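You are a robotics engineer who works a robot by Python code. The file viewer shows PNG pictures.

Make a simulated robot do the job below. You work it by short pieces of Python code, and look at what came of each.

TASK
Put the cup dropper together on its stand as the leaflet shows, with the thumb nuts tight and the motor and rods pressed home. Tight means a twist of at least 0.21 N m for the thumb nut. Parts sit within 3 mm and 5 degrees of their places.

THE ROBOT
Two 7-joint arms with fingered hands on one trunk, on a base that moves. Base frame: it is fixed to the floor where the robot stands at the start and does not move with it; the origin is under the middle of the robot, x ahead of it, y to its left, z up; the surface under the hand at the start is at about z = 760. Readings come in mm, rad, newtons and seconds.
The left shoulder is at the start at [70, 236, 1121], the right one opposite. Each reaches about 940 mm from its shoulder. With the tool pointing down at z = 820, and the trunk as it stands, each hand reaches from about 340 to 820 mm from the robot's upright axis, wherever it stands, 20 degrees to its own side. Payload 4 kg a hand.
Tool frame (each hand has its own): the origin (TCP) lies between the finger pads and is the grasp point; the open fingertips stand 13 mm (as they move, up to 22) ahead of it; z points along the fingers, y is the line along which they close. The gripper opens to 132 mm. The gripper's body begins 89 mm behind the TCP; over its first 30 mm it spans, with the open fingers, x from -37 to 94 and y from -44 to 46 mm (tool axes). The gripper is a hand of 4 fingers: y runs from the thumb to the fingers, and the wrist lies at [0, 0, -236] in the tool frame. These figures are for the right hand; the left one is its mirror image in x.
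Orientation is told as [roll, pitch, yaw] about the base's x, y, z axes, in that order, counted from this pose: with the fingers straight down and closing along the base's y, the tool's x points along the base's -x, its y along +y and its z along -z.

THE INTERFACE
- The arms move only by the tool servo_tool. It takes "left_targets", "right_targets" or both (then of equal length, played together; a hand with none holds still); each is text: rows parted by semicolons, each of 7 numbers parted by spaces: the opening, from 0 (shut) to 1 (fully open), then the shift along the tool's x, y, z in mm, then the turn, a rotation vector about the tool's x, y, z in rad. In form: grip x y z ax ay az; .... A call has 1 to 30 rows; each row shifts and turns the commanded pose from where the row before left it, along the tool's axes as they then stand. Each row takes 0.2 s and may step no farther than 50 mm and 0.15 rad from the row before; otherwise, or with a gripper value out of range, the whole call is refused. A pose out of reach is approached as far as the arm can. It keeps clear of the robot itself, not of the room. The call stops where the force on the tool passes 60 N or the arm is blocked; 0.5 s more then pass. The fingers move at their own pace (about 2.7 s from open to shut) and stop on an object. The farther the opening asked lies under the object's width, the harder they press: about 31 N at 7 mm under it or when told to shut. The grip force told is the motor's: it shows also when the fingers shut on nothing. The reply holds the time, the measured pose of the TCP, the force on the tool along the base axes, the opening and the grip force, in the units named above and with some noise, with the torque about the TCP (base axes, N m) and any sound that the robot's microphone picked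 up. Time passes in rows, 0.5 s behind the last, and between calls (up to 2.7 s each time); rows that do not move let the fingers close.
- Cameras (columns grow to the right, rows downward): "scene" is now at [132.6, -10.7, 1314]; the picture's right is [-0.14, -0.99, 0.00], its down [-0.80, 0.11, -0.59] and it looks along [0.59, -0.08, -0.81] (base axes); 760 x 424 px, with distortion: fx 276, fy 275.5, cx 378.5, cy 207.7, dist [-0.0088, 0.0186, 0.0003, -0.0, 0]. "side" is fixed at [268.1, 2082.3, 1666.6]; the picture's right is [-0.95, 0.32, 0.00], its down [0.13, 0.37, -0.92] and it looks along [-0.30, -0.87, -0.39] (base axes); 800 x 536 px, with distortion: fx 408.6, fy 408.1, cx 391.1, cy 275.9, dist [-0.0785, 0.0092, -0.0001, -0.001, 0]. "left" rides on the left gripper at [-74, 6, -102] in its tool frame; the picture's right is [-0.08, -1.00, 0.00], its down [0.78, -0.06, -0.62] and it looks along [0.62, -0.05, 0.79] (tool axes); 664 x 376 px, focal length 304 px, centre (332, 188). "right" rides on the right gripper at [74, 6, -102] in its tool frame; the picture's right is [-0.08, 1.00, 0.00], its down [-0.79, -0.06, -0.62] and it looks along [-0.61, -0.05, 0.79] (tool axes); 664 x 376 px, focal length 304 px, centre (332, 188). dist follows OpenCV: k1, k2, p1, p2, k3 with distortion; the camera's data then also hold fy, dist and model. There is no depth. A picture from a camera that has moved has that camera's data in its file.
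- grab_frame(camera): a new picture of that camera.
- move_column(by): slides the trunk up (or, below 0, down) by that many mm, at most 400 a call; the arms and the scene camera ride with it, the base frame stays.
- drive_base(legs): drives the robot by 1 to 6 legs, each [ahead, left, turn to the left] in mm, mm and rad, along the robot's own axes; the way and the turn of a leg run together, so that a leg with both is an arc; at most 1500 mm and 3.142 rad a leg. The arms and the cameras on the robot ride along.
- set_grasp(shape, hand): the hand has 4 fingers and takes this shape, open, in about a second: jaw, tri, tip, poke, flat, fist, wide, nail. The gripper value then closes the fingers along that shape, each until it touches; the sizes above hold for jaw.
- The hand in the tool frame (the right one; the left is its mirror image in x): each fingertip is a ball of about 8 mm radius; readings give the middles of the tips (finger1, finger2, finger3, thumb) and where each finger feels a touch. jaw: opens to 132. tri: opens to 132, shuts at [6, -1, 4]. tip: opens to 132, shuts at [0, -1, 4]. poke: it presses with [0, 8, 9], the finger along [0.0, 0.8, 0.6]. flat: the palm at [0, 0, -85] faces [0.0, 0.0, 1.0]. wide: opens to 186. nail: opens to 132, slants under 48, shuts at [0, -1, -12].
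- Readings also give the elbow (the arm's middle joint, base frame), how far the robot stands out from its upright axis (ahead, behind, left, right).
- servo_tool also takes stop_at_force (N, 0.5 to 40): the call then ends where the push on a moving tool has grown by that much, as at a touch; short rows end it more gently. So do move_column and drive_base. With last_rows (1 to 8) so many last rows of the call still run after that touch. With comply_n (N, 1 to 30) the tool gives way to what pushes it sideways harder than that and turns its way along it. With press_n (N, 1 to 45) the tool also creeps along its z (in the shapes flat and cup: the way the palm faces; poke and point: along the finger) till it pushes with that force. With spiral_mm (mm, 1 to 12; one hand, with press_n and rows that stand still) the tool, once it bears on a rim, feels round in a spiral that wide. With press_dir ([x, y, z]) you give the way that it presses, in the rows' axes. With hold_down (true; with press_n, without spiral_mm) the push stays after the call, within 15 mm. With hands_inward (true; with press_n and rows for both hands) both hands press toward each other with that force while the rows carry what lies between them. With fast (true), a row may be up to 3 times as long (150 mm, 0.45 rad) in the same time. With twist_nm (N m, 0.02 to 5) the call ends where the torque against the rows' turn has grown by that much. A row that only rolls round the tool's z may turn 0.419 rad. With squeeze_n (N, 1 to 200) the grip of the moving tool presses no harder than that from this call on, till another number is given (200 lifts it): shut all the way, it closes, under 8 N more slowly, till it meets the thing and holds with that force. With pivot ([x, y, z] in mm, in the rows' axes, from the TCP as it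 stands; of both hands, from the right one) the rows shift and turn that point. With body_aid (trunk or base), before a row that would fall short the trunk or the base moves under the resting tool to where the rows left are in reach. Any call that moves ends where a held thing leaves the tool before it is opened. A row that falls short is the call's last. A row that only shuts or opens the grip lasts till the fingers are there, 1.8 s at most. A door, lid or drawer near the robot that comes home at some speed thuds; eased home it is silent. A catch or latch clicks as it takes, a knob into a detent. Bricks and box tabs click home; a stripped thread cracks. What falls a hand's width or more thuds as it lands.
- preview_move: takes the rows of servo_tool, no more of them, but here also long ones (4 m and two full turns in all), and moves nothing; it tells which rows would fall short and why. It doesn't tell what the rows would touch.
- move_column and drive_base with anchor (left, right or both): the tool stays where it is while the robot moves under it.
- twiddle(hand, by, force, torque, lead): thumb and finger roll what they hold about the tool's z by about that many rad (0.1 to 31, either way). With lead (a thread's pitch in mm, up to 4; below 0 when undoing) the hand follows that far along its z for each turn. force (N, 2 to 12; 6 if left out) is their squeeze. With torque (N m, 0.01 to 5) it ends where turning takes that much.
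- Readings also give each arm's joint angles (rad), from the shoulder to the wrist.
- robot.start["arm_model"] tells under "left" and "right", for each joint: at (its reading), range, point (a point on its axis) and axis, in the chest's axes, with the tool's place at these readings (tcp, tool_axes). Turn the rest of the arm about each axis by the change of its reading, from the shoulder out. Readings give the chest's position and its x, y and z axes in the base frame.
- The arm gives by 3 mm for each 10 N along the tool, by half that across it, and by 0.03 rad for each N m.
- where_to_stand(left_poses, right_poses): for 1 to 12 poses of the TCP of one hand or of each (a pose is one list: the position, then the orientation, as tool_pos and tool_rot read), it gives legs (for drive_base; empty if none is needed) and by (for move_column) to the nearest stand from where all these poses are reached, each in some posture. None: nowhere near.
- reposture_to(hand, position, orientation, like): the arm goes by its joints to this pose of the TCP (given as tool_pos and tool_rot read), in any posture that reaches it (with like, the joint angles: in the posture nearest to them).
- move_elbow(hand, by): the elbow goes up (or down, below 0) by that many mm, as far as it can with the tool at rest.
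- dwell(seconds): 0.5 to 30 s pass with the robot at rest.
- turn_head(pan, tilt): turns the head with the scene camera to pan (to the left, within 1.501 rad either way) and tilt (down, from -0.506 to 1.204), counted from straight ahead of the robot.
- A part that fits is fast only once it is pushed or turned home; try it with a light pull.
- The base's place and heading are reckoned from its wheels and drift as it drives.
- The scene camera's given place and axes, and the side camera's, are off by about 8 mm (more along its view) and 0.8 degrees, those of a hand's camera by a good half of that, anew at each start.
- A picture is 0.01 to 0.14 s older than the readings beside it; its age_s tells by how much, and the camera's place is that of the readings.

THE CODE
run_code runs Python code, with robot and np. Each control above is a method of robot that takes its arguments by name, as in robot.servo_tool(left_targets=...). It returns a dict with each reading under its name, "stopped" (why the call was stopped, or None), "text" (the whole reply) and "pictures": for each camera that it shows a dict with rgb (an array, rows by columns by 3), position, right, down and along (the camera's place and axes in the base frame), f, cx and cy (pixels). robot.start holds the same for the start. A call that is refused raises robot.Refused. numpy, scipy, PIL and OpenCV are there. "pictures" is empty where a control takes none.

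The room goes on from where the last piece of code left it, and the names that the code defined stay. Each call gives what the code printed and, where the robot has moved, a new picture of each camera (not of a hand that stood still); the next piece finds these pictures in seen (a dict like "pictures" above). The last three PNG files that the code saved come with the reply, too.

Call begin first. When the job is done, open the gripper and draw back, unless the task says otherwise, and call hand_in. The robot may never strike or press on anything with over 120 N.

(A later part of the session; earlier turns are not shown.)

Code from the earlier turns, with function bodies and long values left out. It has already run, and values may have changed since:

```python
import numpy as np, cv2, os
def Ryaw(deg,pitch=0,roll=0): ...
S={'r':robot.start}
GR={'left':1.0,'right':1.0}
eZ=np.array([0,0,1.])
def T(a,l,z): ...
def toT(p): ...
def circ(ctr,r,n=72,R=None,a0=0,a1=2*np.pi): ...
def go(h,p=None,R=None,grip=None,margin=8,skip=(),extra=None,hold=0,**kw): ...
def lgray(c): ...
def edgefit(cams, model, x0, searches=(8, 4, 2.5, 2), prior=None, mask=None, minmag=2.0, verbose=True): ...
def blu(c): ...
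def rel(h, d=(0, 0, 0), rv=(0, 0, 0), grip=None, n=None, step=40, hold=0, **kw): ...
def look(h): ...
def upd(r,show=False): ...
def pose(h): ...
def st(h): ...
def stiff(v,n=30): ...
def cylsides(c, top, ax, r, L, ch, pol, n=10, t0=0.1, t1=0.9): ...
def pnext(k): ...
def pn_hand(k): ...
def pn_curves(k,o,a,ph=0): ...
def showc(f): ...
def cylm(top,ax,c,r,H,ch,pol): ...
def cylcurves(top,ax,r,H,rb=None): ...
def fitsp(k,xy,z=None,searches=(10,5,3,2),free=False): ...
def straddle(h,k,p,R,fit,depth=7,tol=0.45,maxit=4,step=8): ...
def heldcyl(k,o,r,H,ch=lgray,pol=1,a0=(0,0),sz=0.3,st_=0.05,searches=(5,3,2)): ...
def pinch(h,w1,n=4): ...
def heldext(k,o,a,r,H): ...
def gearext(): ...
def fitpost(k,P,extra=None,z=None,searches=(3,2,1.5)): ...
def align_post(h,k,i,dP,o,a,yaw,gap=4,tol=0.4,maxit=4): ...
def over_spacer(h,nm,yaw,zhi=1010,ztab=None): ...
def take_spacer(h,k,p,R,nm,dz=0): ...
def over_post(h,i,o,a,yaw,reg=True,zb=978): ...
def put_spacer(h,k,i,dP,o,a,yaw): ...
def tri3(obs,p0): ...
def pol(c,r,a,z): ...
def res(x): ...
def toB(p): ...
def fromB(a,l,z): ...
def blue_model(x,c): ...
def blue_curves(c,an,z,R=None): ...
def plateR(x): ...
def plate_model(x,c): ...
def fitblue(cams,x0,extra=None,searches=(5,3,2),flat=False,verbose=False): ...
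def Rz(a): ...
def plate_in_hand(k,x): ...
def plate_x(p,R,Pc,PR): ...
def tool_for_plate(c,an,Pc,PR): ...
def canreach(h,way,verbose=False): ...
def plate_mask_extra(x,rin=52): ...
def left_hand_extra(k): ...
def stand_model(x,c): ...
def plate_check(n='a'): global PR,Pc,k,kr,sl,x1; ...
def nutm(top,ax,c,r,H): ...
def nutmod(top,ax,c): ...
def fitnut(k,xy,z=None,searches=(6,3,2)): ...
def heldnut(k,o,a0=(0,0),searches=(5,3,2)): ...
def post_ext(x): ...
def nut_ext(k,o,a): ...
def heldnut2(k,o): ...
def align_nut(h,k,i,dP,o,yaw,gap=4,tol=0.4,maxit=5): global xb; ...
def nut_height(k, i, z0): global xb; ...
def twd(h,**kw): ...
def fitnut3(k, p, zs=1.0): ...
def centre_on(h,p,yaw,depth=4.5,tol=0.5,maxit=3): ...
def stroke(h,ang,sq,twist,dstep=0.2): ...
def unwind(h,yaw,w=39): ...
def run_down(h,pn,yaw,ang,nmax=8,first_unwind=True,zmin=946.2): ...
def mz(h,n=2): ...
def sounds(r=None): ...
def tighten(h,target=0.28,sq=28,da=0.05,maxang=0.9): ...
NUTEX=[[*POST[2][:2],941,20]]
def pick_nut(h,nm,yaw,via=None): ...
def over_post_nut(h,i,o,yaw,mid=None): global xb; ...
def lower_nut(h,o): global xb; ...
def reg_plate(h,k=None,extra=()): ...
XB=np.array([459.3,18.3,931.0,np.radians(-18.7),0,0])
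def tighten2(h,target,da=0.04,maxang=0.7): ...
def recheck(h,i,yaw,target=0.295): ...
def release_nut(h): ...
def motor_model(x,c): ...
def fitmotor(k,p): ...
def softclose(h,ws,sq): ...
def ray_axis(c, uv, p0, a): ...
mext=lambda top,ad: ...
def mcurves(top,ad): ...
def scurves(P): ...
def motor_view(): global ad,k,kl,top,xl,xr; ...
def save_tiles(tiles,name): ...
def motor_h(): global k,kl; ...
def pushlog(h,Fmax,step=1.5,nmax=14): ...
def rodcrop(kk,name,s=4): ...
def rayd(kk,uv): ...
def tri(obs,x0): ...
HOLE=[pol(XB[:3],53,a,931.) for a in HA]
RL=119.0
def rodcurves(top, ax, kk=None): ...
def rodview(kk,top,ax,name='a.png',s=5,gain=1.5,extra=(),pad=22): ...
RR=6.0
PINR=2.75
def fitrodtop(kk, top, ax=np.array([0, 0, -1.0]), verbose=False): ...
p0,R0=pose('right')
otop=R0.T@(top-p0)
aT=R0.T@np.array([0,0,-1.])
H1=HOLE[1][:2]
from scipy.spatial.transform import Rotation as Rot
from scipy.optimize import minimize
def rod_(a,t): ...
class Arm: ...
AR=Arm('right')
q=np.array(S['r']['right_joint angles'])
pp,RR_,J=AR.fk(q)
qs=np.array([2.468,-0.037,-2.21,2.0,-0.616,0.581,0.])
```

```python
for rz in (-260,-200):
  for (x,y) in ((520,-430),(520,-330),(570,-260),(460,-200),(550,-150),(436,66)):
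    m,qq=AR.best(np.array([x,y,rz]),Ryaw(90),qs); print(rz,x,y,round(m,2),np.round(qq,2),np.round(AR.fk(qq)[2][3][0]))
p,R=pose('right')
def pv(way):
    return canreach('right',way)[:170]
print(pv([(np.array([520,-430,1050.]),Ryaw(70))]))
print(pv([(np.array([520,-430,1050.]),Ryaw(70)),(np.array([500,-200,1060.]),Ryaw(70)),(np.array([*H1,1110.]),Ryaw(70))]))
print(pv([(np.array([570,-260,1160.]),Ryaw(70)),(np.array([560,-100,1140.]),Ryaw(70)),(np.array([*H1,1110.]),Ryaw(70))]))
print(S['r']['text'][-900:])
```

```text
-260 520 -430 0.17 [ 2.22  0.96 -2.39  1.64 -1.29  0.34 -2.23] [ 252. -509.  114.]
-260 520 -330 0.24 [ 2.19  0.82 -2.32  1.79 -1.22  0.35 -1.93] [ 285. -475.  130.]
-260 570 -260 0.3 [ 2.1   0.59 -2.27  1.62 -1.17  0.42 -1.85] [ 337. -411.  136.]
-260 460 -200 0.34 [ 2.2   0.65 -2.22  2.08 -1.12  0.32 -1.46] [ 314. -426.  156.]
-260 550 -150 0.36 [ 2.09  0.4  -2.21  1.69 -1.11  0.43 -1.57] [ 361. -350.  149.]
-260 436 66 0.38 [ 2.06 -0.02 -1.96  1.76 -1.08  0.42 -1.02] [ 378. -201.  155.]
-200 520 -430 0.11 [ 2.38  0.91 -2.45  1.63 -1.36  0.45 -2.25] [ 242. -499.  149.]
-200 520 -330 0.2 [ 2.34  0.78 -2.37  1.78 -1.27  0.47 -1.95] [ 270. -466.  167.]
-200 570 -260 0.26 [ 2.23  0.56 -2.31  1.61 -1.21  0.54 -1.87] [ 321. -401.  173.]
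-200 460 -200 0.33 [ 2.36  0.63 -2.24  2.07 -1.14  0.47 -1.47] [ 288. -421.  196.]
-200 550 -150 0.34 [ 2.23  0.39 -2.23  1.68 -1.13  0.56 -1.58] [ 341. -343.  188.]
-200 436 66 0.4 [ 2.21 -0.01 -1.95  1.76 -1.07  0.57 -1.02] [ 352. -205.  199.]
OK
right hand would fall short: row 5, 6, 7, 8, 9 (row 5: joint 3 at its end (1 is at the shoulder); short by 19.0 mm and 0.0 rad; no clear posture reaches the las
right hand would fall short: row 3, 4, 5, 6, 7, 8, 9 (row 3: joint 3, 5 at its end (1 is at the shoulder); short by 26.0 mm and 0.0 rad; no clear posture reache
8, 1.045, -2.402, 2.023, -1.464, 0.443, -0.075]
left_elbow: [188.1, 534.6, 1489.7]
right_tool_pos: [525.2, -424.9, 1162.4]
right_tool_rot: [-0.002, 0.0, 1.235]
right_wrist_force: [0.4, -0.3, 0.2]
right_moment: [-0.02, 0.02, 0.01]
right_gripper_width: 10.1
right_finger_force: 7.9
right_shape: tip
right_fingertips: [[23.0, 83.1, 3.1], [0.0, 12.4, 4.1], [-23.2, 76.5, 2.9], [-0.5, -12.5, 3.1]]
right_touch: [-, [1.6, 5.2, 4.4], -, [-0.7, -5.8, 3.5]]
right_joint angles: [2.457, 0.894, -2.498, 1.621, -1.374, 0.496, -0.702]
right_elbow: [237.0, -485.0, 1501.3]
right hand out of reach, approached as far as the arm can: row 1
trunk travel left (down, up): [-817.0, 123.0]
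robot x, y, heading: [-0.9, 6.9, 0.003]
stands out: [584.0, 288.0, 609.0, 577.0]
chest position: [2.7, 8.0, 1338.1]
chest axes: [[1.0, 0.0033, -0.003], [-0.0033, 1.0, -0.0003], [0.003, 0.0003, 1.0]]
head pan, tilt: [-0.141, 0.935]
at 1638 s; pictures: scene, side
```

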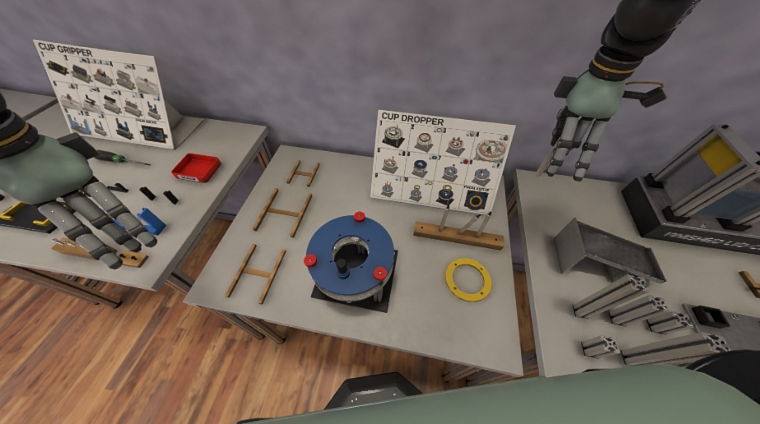

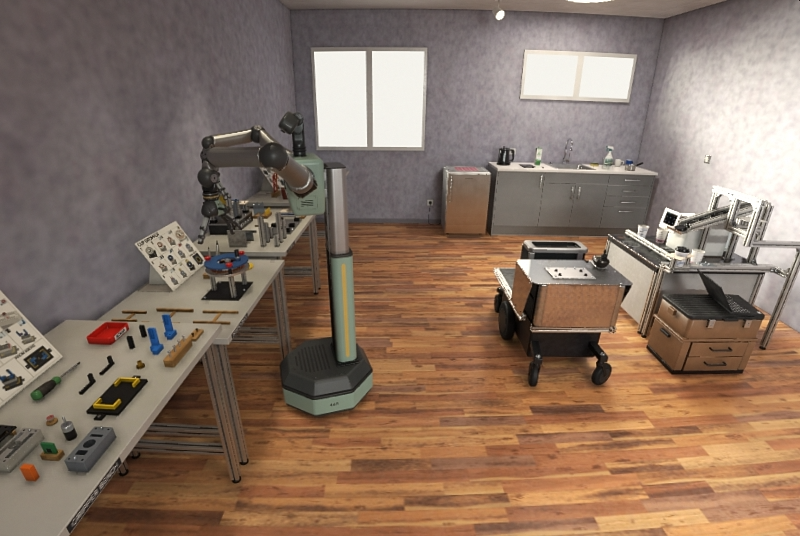

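```python
pp,RR_,J=AR.fk(np.array(S['r']['right_joint angles'])); print(Rot.from_matrix(RR_@pose('right')[1].T).as_rotvec())
go('right',np.array([500,-400,1075.]),Ryaw(70))
print(S['r']['right_elbow'],S['r']['right_joint angles'])
for tg in ([500,-330,1075],[480,-260,1075],[470,-200,1085],[460,-100,1105]):
    print(tg,pv([(np.array(tg,float),Ryaw(70))]))
r=robot.preview_move(right_targets='0.02 0 0 0 0 0 0'); print(r['text'][:300])
```

```text
[ 0.   -0.01 -1.23]
[275.1, -482.3, 1456.4] [2.192, 0.89, -2.375, 1.621, -1.248, 0.361, -0.585]
[500, -330, 1075] OK
[480, -260, 1075] OK
[470, -200, 1085] OK
[460, -100, 1105] right hand would fall short: row 3, 4 (row 3: joint 3 at its end (1 is at the shoulder); short by 20.0 mm and 0.0 rad; no clear posture reaches the last pose fr
every row is in reach
right fingertips at the last pose, as now bent (base frame): [[460.0, -387.0, 1073.0], [535.0, -390.0, 1071.0], [482.0, -346.0, 1072.0], [559.0, -398.0, 1072.0]]
at 1639 s; pictures: scene, right, side
```

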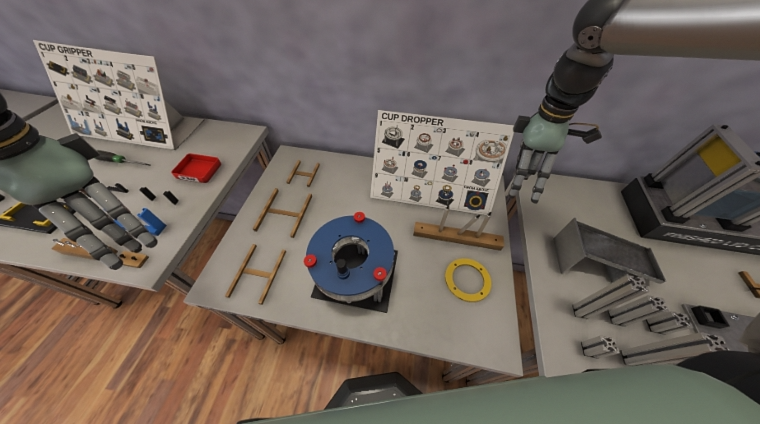

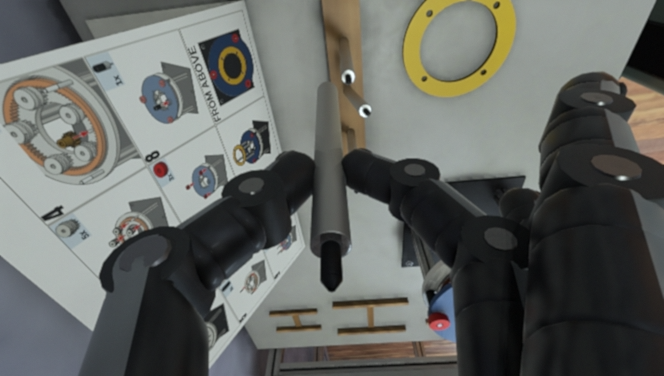

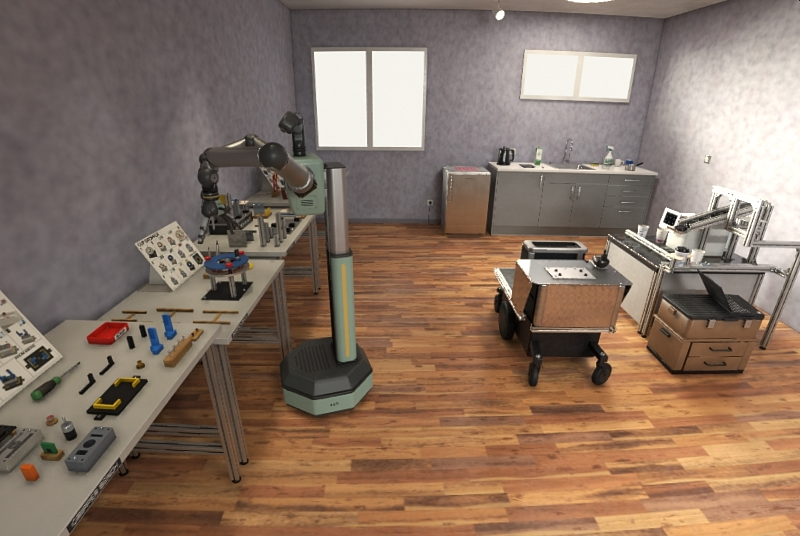

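```python
go('right',np.array([480,-230,1085.]),Ryaw(70))
print(S['r']['right_elbow'],S['r']['right_joint angles'])
pp,RR_,J=AR.fk(np.array(S['r']['right_joint angles'])); print(Rot.from_matrix(RR_@pose('right')[1].T).as_rotvec())
for tg in ([460,-100,1105],[*H1,1110]):
    print(tg,pv([(np.array(tg,float),Ryaw(70))]))
print(pv([(np.array([460,-100,1105.]),Ryaw(110)),(np.array([*H1,1110.]),Ryaw(160)),(np.array([*H1,1010.]),Ryaw(160))]))
```

```text
[391.0, -324.4, 1440.6] [1.937, 0.342, -2.334, 0.948, -1.241, 0.648, -0.639]
[-0.01  0.   -1.23]
[460, -100, 1105] right hand would fall short: row 2, 3, 4 (row 2: joint 3 at its end (1 is at the shoulder); short by 44.0 mm and 0.0 rad; no clear posture reaches the last pose
[np.float64(435.8172268863185), np.float64(65.81378081032236), 1110] right hand would fall short: row 1, 2, 3, 4, 5, 6 (row 1: joint 3 at its end (1 is at the shoulder); short by 7.0 mm and 0.0 rad; no clear posture reaches the l
right hand would fall short: row 2, 3, 4, 5, 6, 7, 8, 9, 10 (row 2: joint 3 at its end (1 is at the shoulder); short by 45.0 mm and 0.105 rad; no clear posture
at 1641 s; pictures: scene, right, side
```

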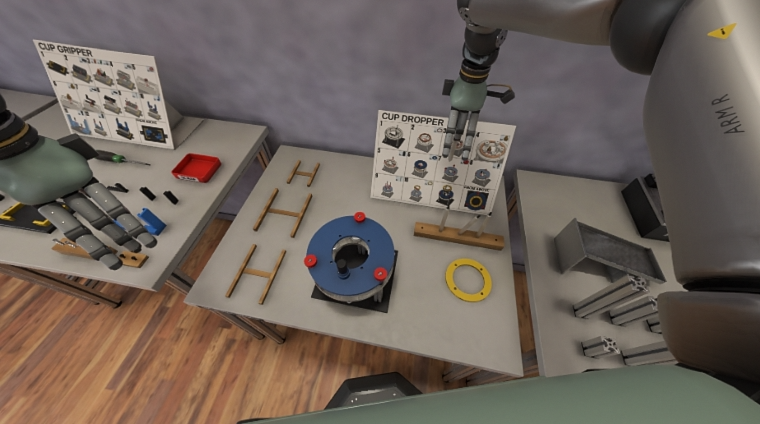

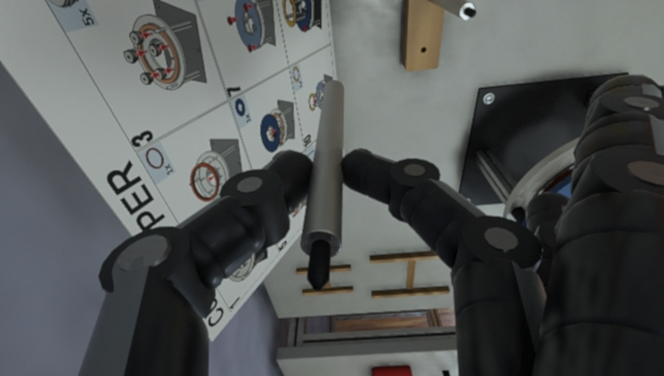

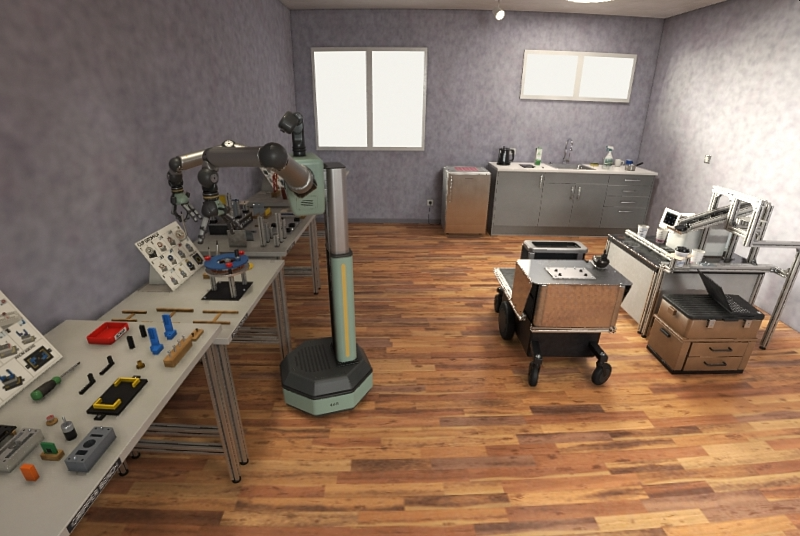

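```python
import types
print(np.round(R0,2)); Rgrab=R0.copy()
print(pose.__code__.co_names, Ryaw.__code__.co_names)
R0=np.diag([-1.,1,-1])
mine={'R0','C','P','J','tri','RR','H1','q','m','o','ROD','HA','HOLE','AR','AL','Rot','pv','orig','K1','K2','K3','top','tgt','p0','k0','a','x','e','y','obs','pp','RR_','qq','qs','row','g','F','RL','PINL','PINR','otop','aT','z','y0','y1','tg','rz','f','Image','rayd','Arm','least_squares','minimize','p','R','r','i','j'}
def names(co):
    s=set(co.co_names)
    for c in co.co_consts:
        if isinstance(c,types.CodeType): s|=names(c)
    return s
import dis
def gl(co):
    s={i.argval for i in dis.get_instructions(co) if i.opname=='LOAD_GLOBAL'}
    for c in co.co_consts:
        if isinstance(c,types.CodeType): s|=gl(c)
    return s
for n_,f_ in list(globals().items()):
    if isinstance(f_,types.FunctionType) and f_.__code__.co_filename.startswith('code'):
        hit=gl(f_.__code__)&mine
        if hit: print(n_,f_.__code__.co_filename,hit)
st('right'); p,R=pose('right'); print('table coords',toT(p))
print(S['r']['right_tool_pos'],S['r']['right_tool_rot'],S['r']['right_wrist_force'])
```

```text
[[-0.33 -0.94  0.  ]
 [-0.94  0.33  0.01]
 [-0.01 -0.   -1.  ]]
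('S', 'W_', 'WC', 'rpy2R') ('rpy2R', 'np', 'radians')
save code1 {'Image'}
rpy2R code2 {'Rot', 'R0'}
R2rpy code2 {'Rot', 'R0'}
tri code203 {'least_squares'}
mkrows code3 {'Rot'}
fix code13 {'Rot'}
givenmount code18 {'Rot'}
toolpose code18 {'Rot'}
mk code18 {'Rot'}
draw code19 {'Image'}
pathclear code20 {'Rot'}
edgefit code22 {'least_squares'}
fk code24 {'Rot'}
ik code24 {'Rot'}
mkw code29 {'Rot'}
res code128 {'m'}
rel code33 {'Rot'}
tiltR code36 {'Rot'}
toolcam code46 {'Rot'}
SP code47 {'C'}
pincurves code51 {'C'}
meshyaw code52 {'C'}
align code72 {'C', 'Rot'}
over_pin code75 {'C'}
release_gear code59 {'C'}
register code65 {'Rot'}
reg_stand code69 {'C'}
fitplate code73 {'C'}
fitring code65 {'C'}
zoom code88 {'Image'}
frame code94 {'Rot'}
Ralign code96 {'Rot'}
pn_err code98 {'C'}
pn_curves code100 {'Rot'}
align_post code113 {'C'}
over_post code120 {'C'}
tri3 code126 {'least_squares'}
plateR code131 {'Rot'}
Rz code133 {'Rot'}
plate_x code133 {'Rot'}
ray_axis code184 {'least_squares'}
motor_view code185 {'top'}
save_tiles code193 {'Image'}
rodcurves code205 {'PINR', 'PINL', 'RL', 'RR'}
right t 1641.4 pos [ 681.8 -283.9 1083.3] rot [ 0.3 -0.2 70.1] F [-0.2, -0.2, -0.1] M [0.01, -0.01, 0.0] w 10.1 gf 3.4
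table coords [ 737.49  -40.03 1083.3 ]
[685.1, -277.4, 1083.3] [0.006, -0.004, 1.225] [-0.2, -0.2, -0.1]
at 1641 s; pictures: none, as the robot has not moved
```

```python
C=np.array([459.1,17.9,0.])
print(GR, S['r']['right_fingertips'], S['r'].get('right_touch'))
r=upd(robot.dwell(seconds=1)) or S['r']
print(S['r']['text'])
k=look('right'); p,R=pose('right')
rodview(k,p+R@otop,R@aT,s=5,pad=40)
```

```text
{'left': 1.0, 'right': 0.022727272727272728} [[23.6, 90.4, -2.8], [0.8, 10.9, 3.9], [-23.7, 86.5, -0.5], [0.3, -14.0, 3.5]] [None, [1.3, 5.4, 4.5], None, [-0.7, -7.2, 2.9]]
t: 1642.4
left_tool_pos: [442.7, 386.0, 1168.9]
left_tool_rot: [0.0, 0.007, 2.271]
left_wrist_force: [-0.2, -0.4, 0.9]
left_mean force: [0.08, 0.01, -0.08]
left_moment: [0.01, 0.01, 0.01]
left_gripper_width: 131.9
left_finger_force: 0.1
left_shape: tip
left_fingertips: [[-22.4, 101.4, -11.9], [0.2, 74.2, 4.9], [23.2, 101.9, -11.6], [0.6, -75.8, 3.9]]
left_joint angles: [2.59, 1.049, -2.402, 2.028, -1.464, 0.442, -0.073]
left_elbow: [184.9, 533.3, 1490.1]
right_tool_pos: [685.2, -277.5, 1083.2]
right_tool_rot: [0.006, -0.004, 1.225]
right_wrist_force: [0.0, 1.0, -0.9]
right_mean force: [0.01, -0.11, -0.33]
right_moment: [0.03, 0.02, 0.0]
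right_gripper_width: 10.1
right_finger_force: 3.6
right_shape: tip
right_fingertips: [[23.6, 94.7, -5.1], [0.8, 10.9, 3.9], [-23.3, 87.3, -0.9], [0.3, -14.0, 3.5]]
right_touch: [-, [0.9, 5.0, 3.5], -, [-0.4, -7.0, 3.3]]
right_joint angles: [1.936, 0.342, -2.334, 0.948, -1.241, 0.648, -0.641]
right_elbow: [394.0, -320.4, 1438.3]
trunk travel left (down, up): [-817.0, 123.0]
robot x, y, heading: [-0.9, 6.9, 0.003]
stands out: [746.0, 288.0, 611.0, 412.0]
chest position: [3.2, 9.3, 1339.9]
chest axes: [[1.0, 0.0033, -0.0038], [-0.0033, 1.0, -0.0007], [0.0038, 0.0007, 1.0]]
head pan, tilt: [-0.141, 0.935]
(270, 39, 392, 327)
at 1643 s; pictures: scene, side, a.png
```

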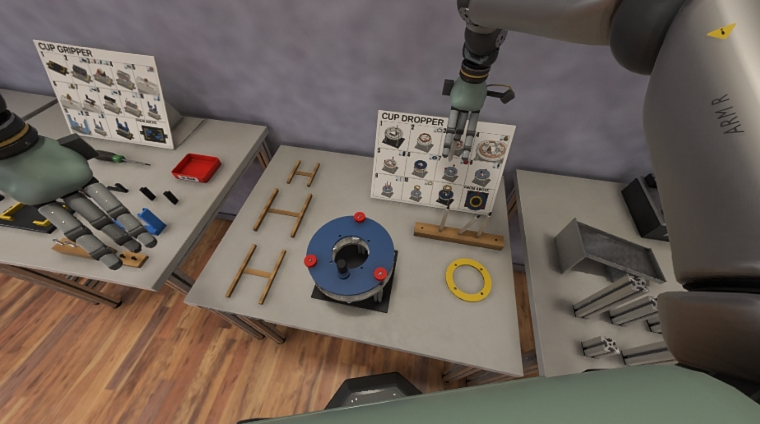

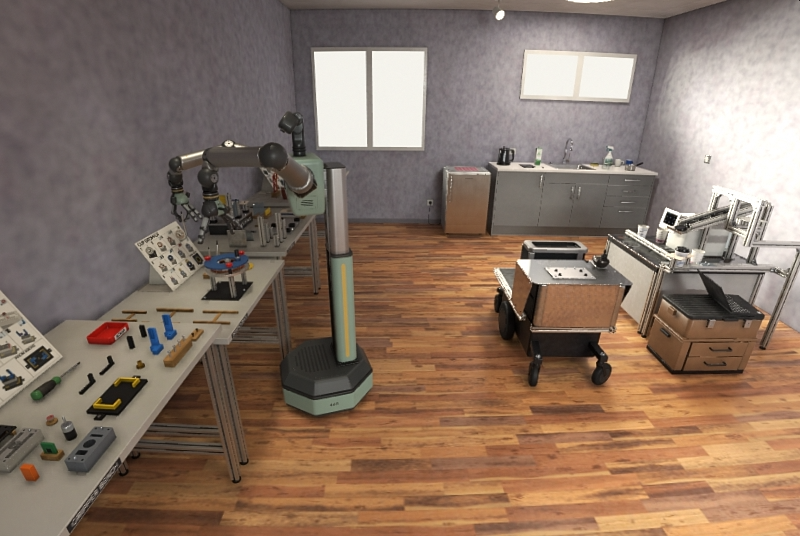

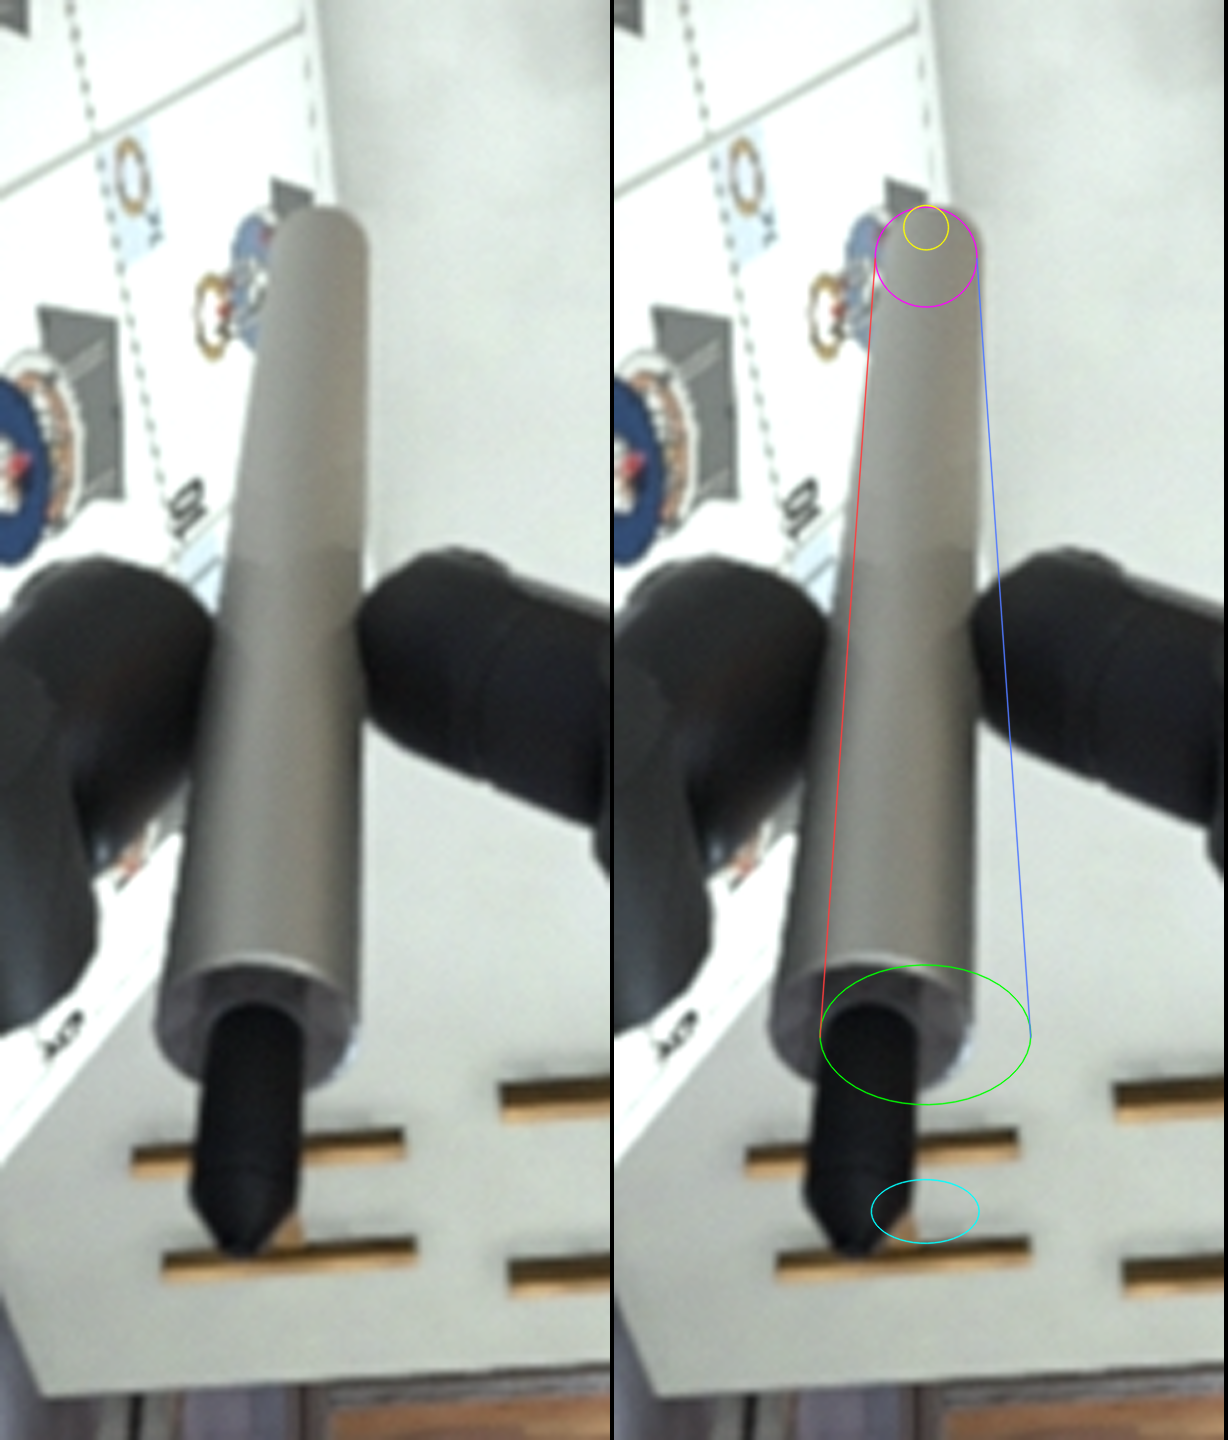

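```python
g=GR['right']
upd(robot.servo_tool(right_targets=';'.join([f"{g} 0 0 0 0 0 0"]*4),squeeze_n=10))
st('right'); print(S['r']['right_fingertips'], S['r'].get('right_touch'))
print(pv([(np.array([480,-100,1110.]),Ryaw(110)),(np.array([*H1,1110.]),Ryaw(160)),(np.array([*H1,1010.]),Ryaw(160))]))
print(canreach('left',[(np.array([482,222,985.]),Ryaw(72))]))
```

```text
right t 1644.6 pos [ 681.9 -284.  1083.3] rot [ 0.3 -0.2 70.1] F [0.4, 0.3, -0.1] M [0.03, -0.01, 0.01] w 10.0 gf 4.1
[[23.5, 84.2, 0.3], [0.4, 12.0, 4.0], [-22.9, 84.5, 0.3], [0.3, -14.0, 3.5]] [None, [1.6, 5.9, 5.3], None, [-0.3, -6.0, 2.5]]
OK
OK
at 1645 s; pictures: scene, side
```

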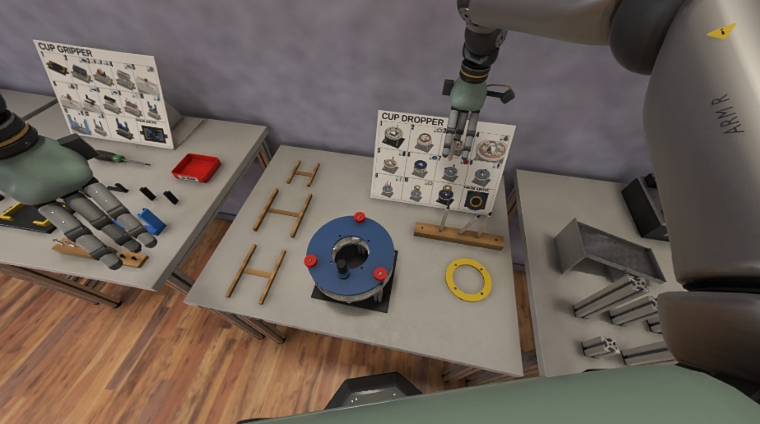

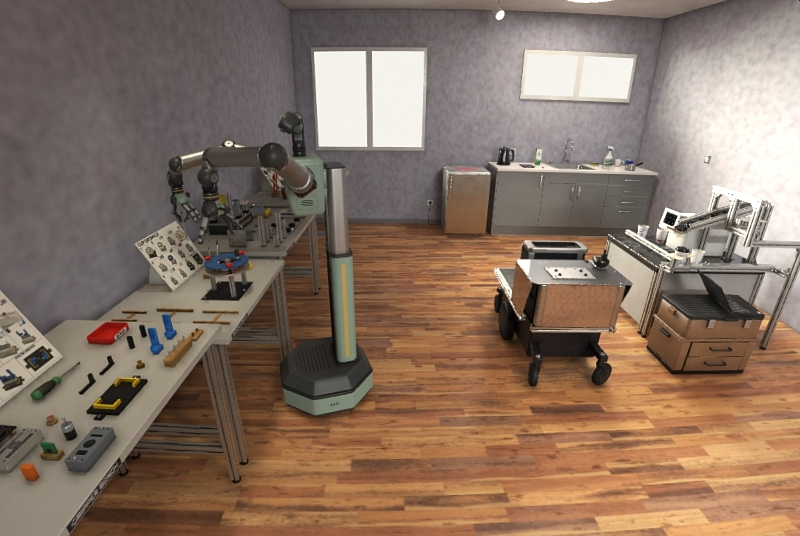

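```python
go('right',np.array([520,-130,1110.]),Ryaw(110),step=20)
st('right')
go('right',np.array([*H1,1110.]),Ryaw(160),step=20)
go('right',np.array([*H1,1055.]),Ryaw(160),hold=1,step=20)
st('right')
go('left',np.array([482,222,985.]),Ryaw(72))
st('left')
k=look('right'); kl=look('left'); p,R=pose('right')
rodview(k,p+R@otop,R@aT,s=4,pad=30)
rodview(kl,p+R@otop,R@aT,'b.png',s=4,pad=30)
```

```text
right t 1647.7 pos [ 520.  -128.6 1107.6] rot [  0.4   0.4 110. ] F [0.4, 0.0, -0.6] M [-0.02, -0.02, 0.01] w 10.0 gf 4.8
right t 1652.1 pos [ 435.5   66.1 1055.2] rot [ -0.1   0.1 160. ] F [0.4, -0.2, -1.3] M [0.01, -0.02, 0.01] w 9.6 gf 4.9
left t 1654.4 pos [481.1 223.  986.1] rot [ 0.2 -0.5 72.2] F [0.5, 0.0, -0.1] M [0.02, -0.03, -0.02] w 131.9 gf 0.1
(279, 49, 381, 317)
(267, 292, 357, 376)
at 1655 s; pictures: scene, right, left, side, a.png, b.png
```

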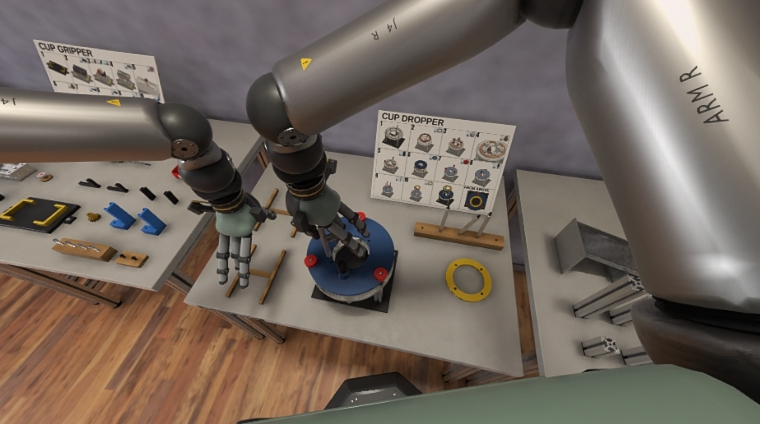

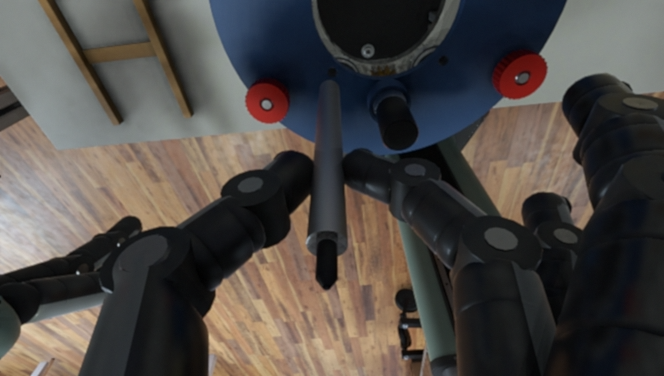

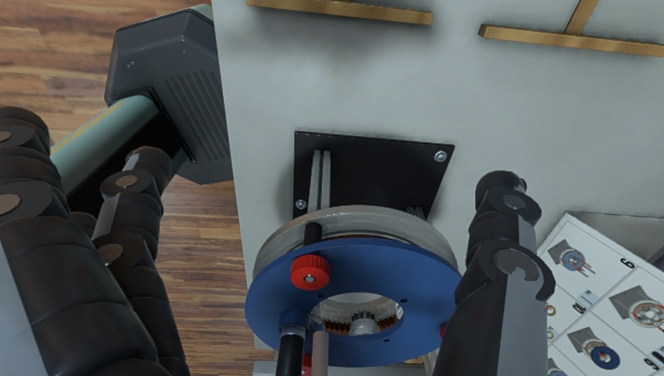

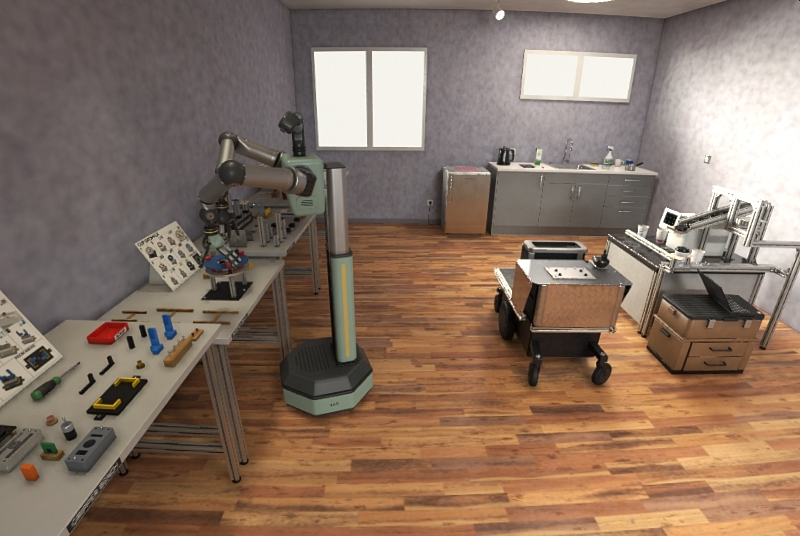

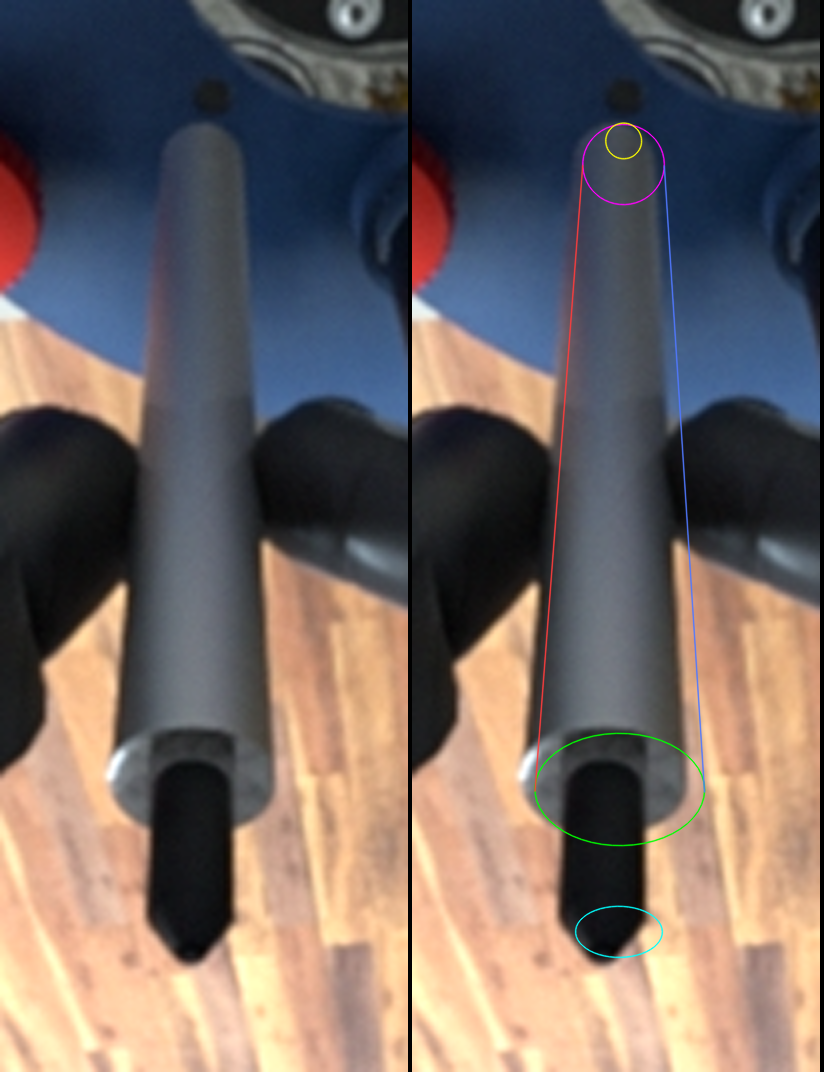

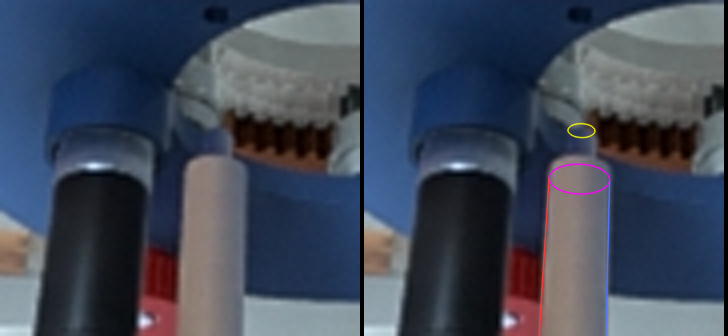

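```python
go('left',np.array([480,200,1015.]),Ryaw(72))
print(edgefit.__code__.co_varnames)
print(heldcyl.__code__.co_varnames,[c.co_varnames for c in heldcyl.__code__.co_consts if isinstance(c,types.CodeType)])
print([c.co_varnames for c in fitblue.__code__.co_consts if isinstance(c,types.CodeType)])
print(stiff([1,2]) if False else '')
rel('right',np.array([0,0,-18.]),n=3,hold=1)
st('right')
k=look('right'); kl=look('left'); p,R=pose('right')
rodview(k,p+R@otop,R@aT,s=4,pad=30)
rodview(kl,p+R@otop,R@aT,'b.png',s=6,pad=30)
```

```text
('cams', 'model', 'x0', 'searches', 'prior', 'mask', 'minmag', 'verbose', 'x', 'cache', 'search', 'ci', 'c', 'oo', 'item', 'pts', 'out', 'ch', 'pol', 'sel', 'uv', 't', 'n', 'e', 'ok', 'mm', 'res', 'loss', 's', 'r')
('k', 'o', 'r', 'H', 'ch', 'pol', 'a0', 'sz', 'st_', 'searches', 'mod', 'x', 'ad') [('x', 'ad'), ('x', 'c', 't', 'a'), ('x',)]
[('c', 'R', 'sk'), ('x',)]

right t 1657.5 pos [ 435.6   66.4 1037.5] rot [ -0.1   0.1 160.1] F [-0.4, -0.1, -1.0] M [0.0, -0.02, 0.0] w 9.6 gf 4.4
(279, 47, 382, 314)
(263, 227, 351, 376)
at 1659 s; pictures: scene, right, left, side, a.png, b.png
```

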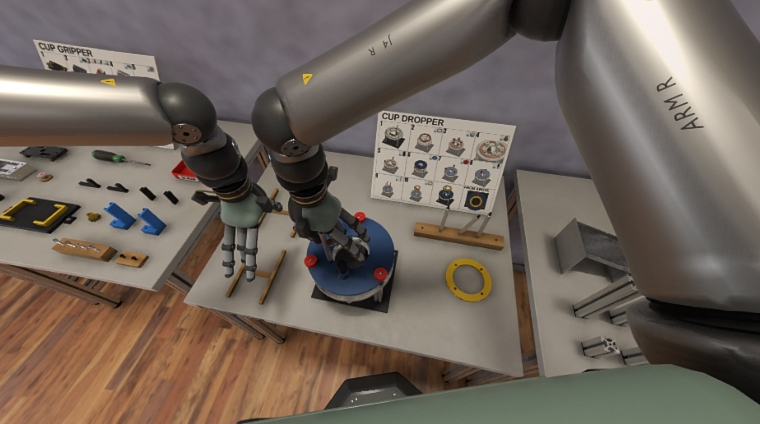

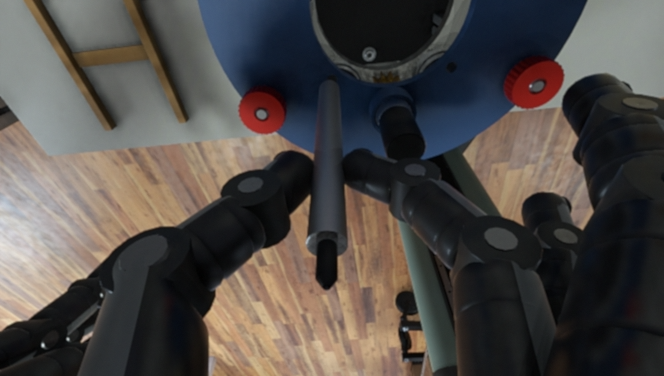

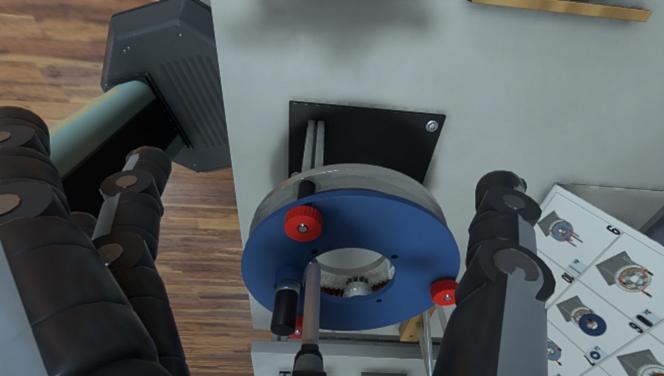

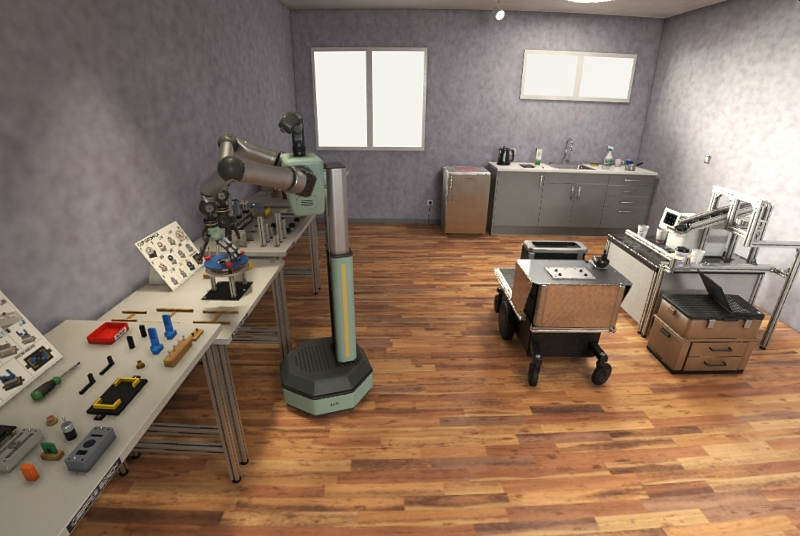

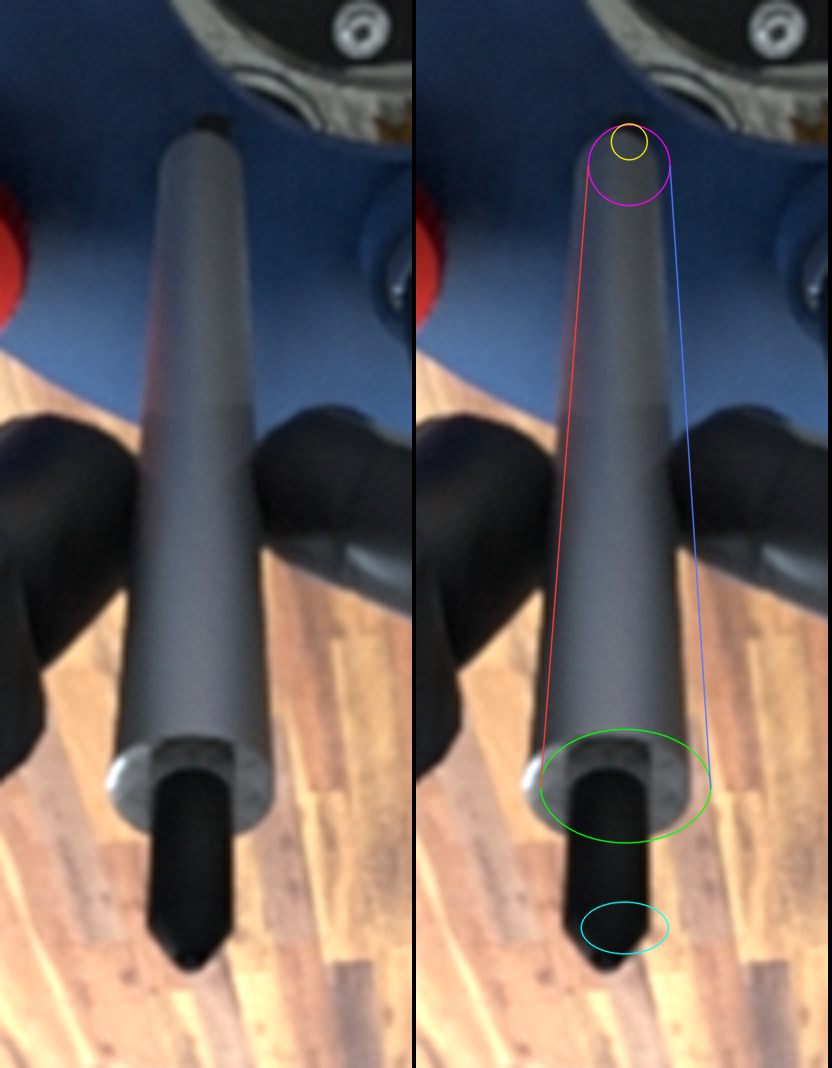

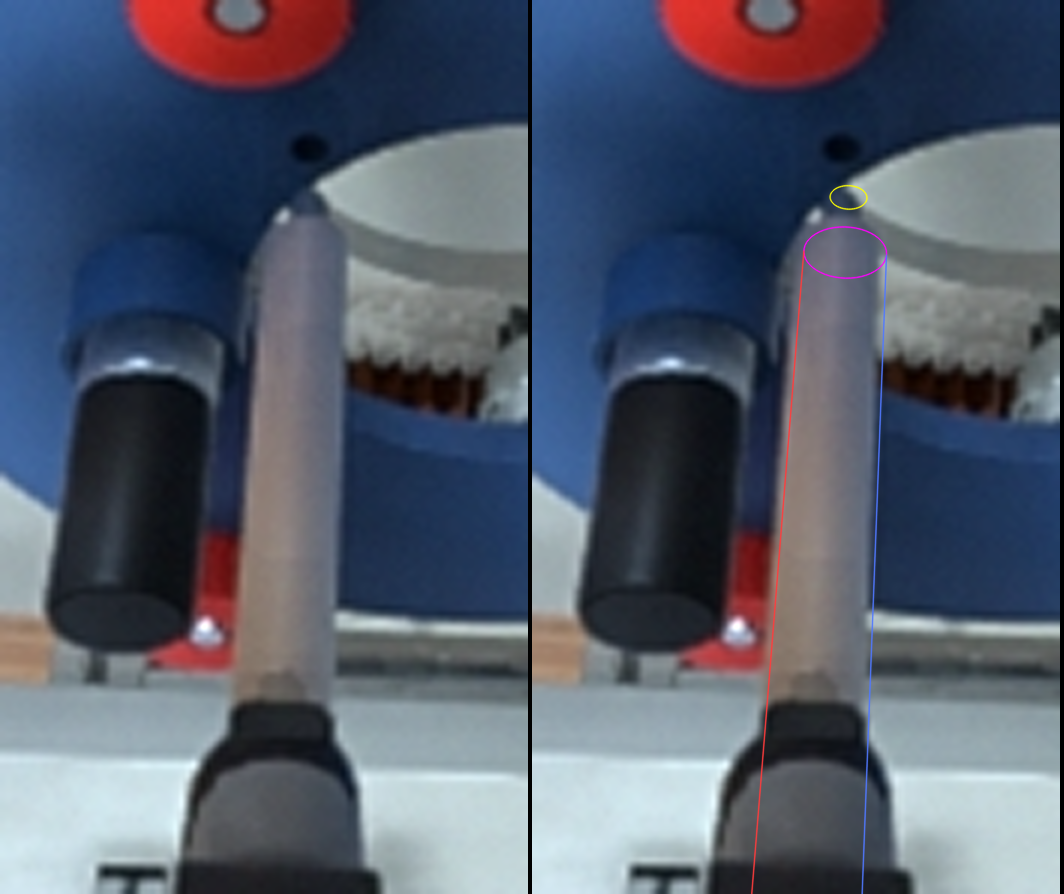

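```python
def axv(x): 
    a_=np.array([x[0],x[1],-1.]); return a_/np.linalg.norm(a_)
def basis(ax):
    e1=np.cross(ax,[0,1,0.1]); e1/=np.linalg.norm(e1); return e1,np.cross(ax,e1)
def arc_near(c,ctr,ax,r_,ch,pol_,half=70,n=9,far=False):
    d=np.array(c['position'])-ctr; d-=ax*(d@ax); d/=np.linalg.norm(d)
    if far: d=-d
    s=np.cross(ax,d); th=np.radians(np.linspace(-half,half,n))[:,None]
    nn=np.cos(th)*d+np.sin(th)*s
    return (ctr+r_*nn,nn,ch,pol_)
def fit_heldrod(k,top0,ax0,lowch=None,t0=0.62,verbose=False):
    # right camera; top0/ax0 in world; height of the shoulder is taken as known
    lowch=lowch or blu
    def mod(x,c):
        t=np.array([x[0],x[1],x[2]]); a=axv(x[3:5])
        out=cylsides(c,t-a*10,a,PINR,10,lgray,1,8,0.0,0.55)
        out.append(arc_near(c,t,a,PINR,lgray,1,60,7))
        out+=cylsides(c,t,a,RR-0.1,RL,lowch,1,10,t0,0.97)
        out.append(arc_near(c,t+a*RL,a,RR-0.1,lowch,1,80,11))
        return out
    x0=np.r_[top0,ax0[0]/-ax0[2],ax0[1]/-ax0[2]]
    pr=lambda x: np.r_[(x[2]-top0[2])/0.5]
    x=edgefit([k],mod,x0,(6,4,2.5,2),pr,None,2.0,verbose)
    if isinstance(x,tuple): x=x[0]
    return x[:3],axv(x[3:5])
def fit_lowrod(c,bot0,ax0,t0=0.03,t1=0.4):
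    # other camera: across-view place and lean of the rod's lower part
    s=np.cross(eZ,bot0-np.array(c['position'])); s/=np.linalg.norm(s)
    def get(x): 
        a=ax0+s*x[1]; return bot0+s*x[0],a/np.linalg.norm(a)
    def mod(x,cc):
        b,a=get(x); return cylsides(cc,b,-a,RR,RL,redn,-1,14,t0,t1)
    x=edgefit([c],mod,np.zeros(2),(4,3,2),None,None,1.0,False)
    if isinstance(x,tuple): x=x[0]
    return (*get(x),s)
redn=lambda im: -blu(im)
def rod_check(hi,useleft=True,lowch=None):
    global k,kl,otop,aT
    k=look('right'); p,R=pose('right')
    t,a=fit_heldrod(k,p+R@otop,R@aT,lowch); otop=R.T@(t-p); aT=R.T@a
    xb=fitblue([k],XB,extra=NUTEX,flat=True); h=pol(xb[:3],53,xb[3]+np.radians(45+90*hi),xb[2])
    b=t+a*RL; tip=b+a*9
    e=tip-h
    print('R: otop',np.round(otop,2),'lean(tool x,y deg)',np.round(np.degrees([a@R[:,0],a@R[:,1]]),2),'err tool x,y',np.round([e@R[:,0],e@R[:,1]],2),'shoulder over plate',round(b[2]-h[2],1))
    rodview(k,t,a,'a.png',s=4,pad=25,extra=[circ(h,3.2)])
    out=dict(e=e,a=a,R=R,h=h,b=b)
    if useleft:
        kl=look('left'); xl=fitblue([kl],XB,extra=NUTEX,flat=True); hl=pol(xl[:3],53,xl[3]+np.radians(45+90*hi),xl[2])
        bl,al,s=fit_lowrod(kl,b-h+hl,a)
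        el=(bl+al*9-hl)@s
        print('L: err across',round(el,2),'(right cam says',round(e@s,2),') lean',round(np.degrees(al@s),2),'s in tool',np.round(R.T@s,2))
        rodview(kl,bl-al*RL,al,'b.png',s=6,pad=25,extra=[circ(hl,3.2),np.array([hl,hl+eZ*100])])
        out.update(el=el,s=s,al=al)
    return out
o=rod_check(1)
```

```text
R: otop [ -0.43  -0.54 -31.86] lean(tool x,y deg) [ 0.62 -0.13] err tool x,y [ 2.99 -1.68] shoulder over plate 20.8
(280, 51, 372, 311)
L: err across -2.64 (right cam says 3.07 ) lean -3.37 s in tool [ 1.   -0.06  0.  ]
(276, 223, 348, 376)
at 1660 s; pictures: scene, side, a.png, b.png
```

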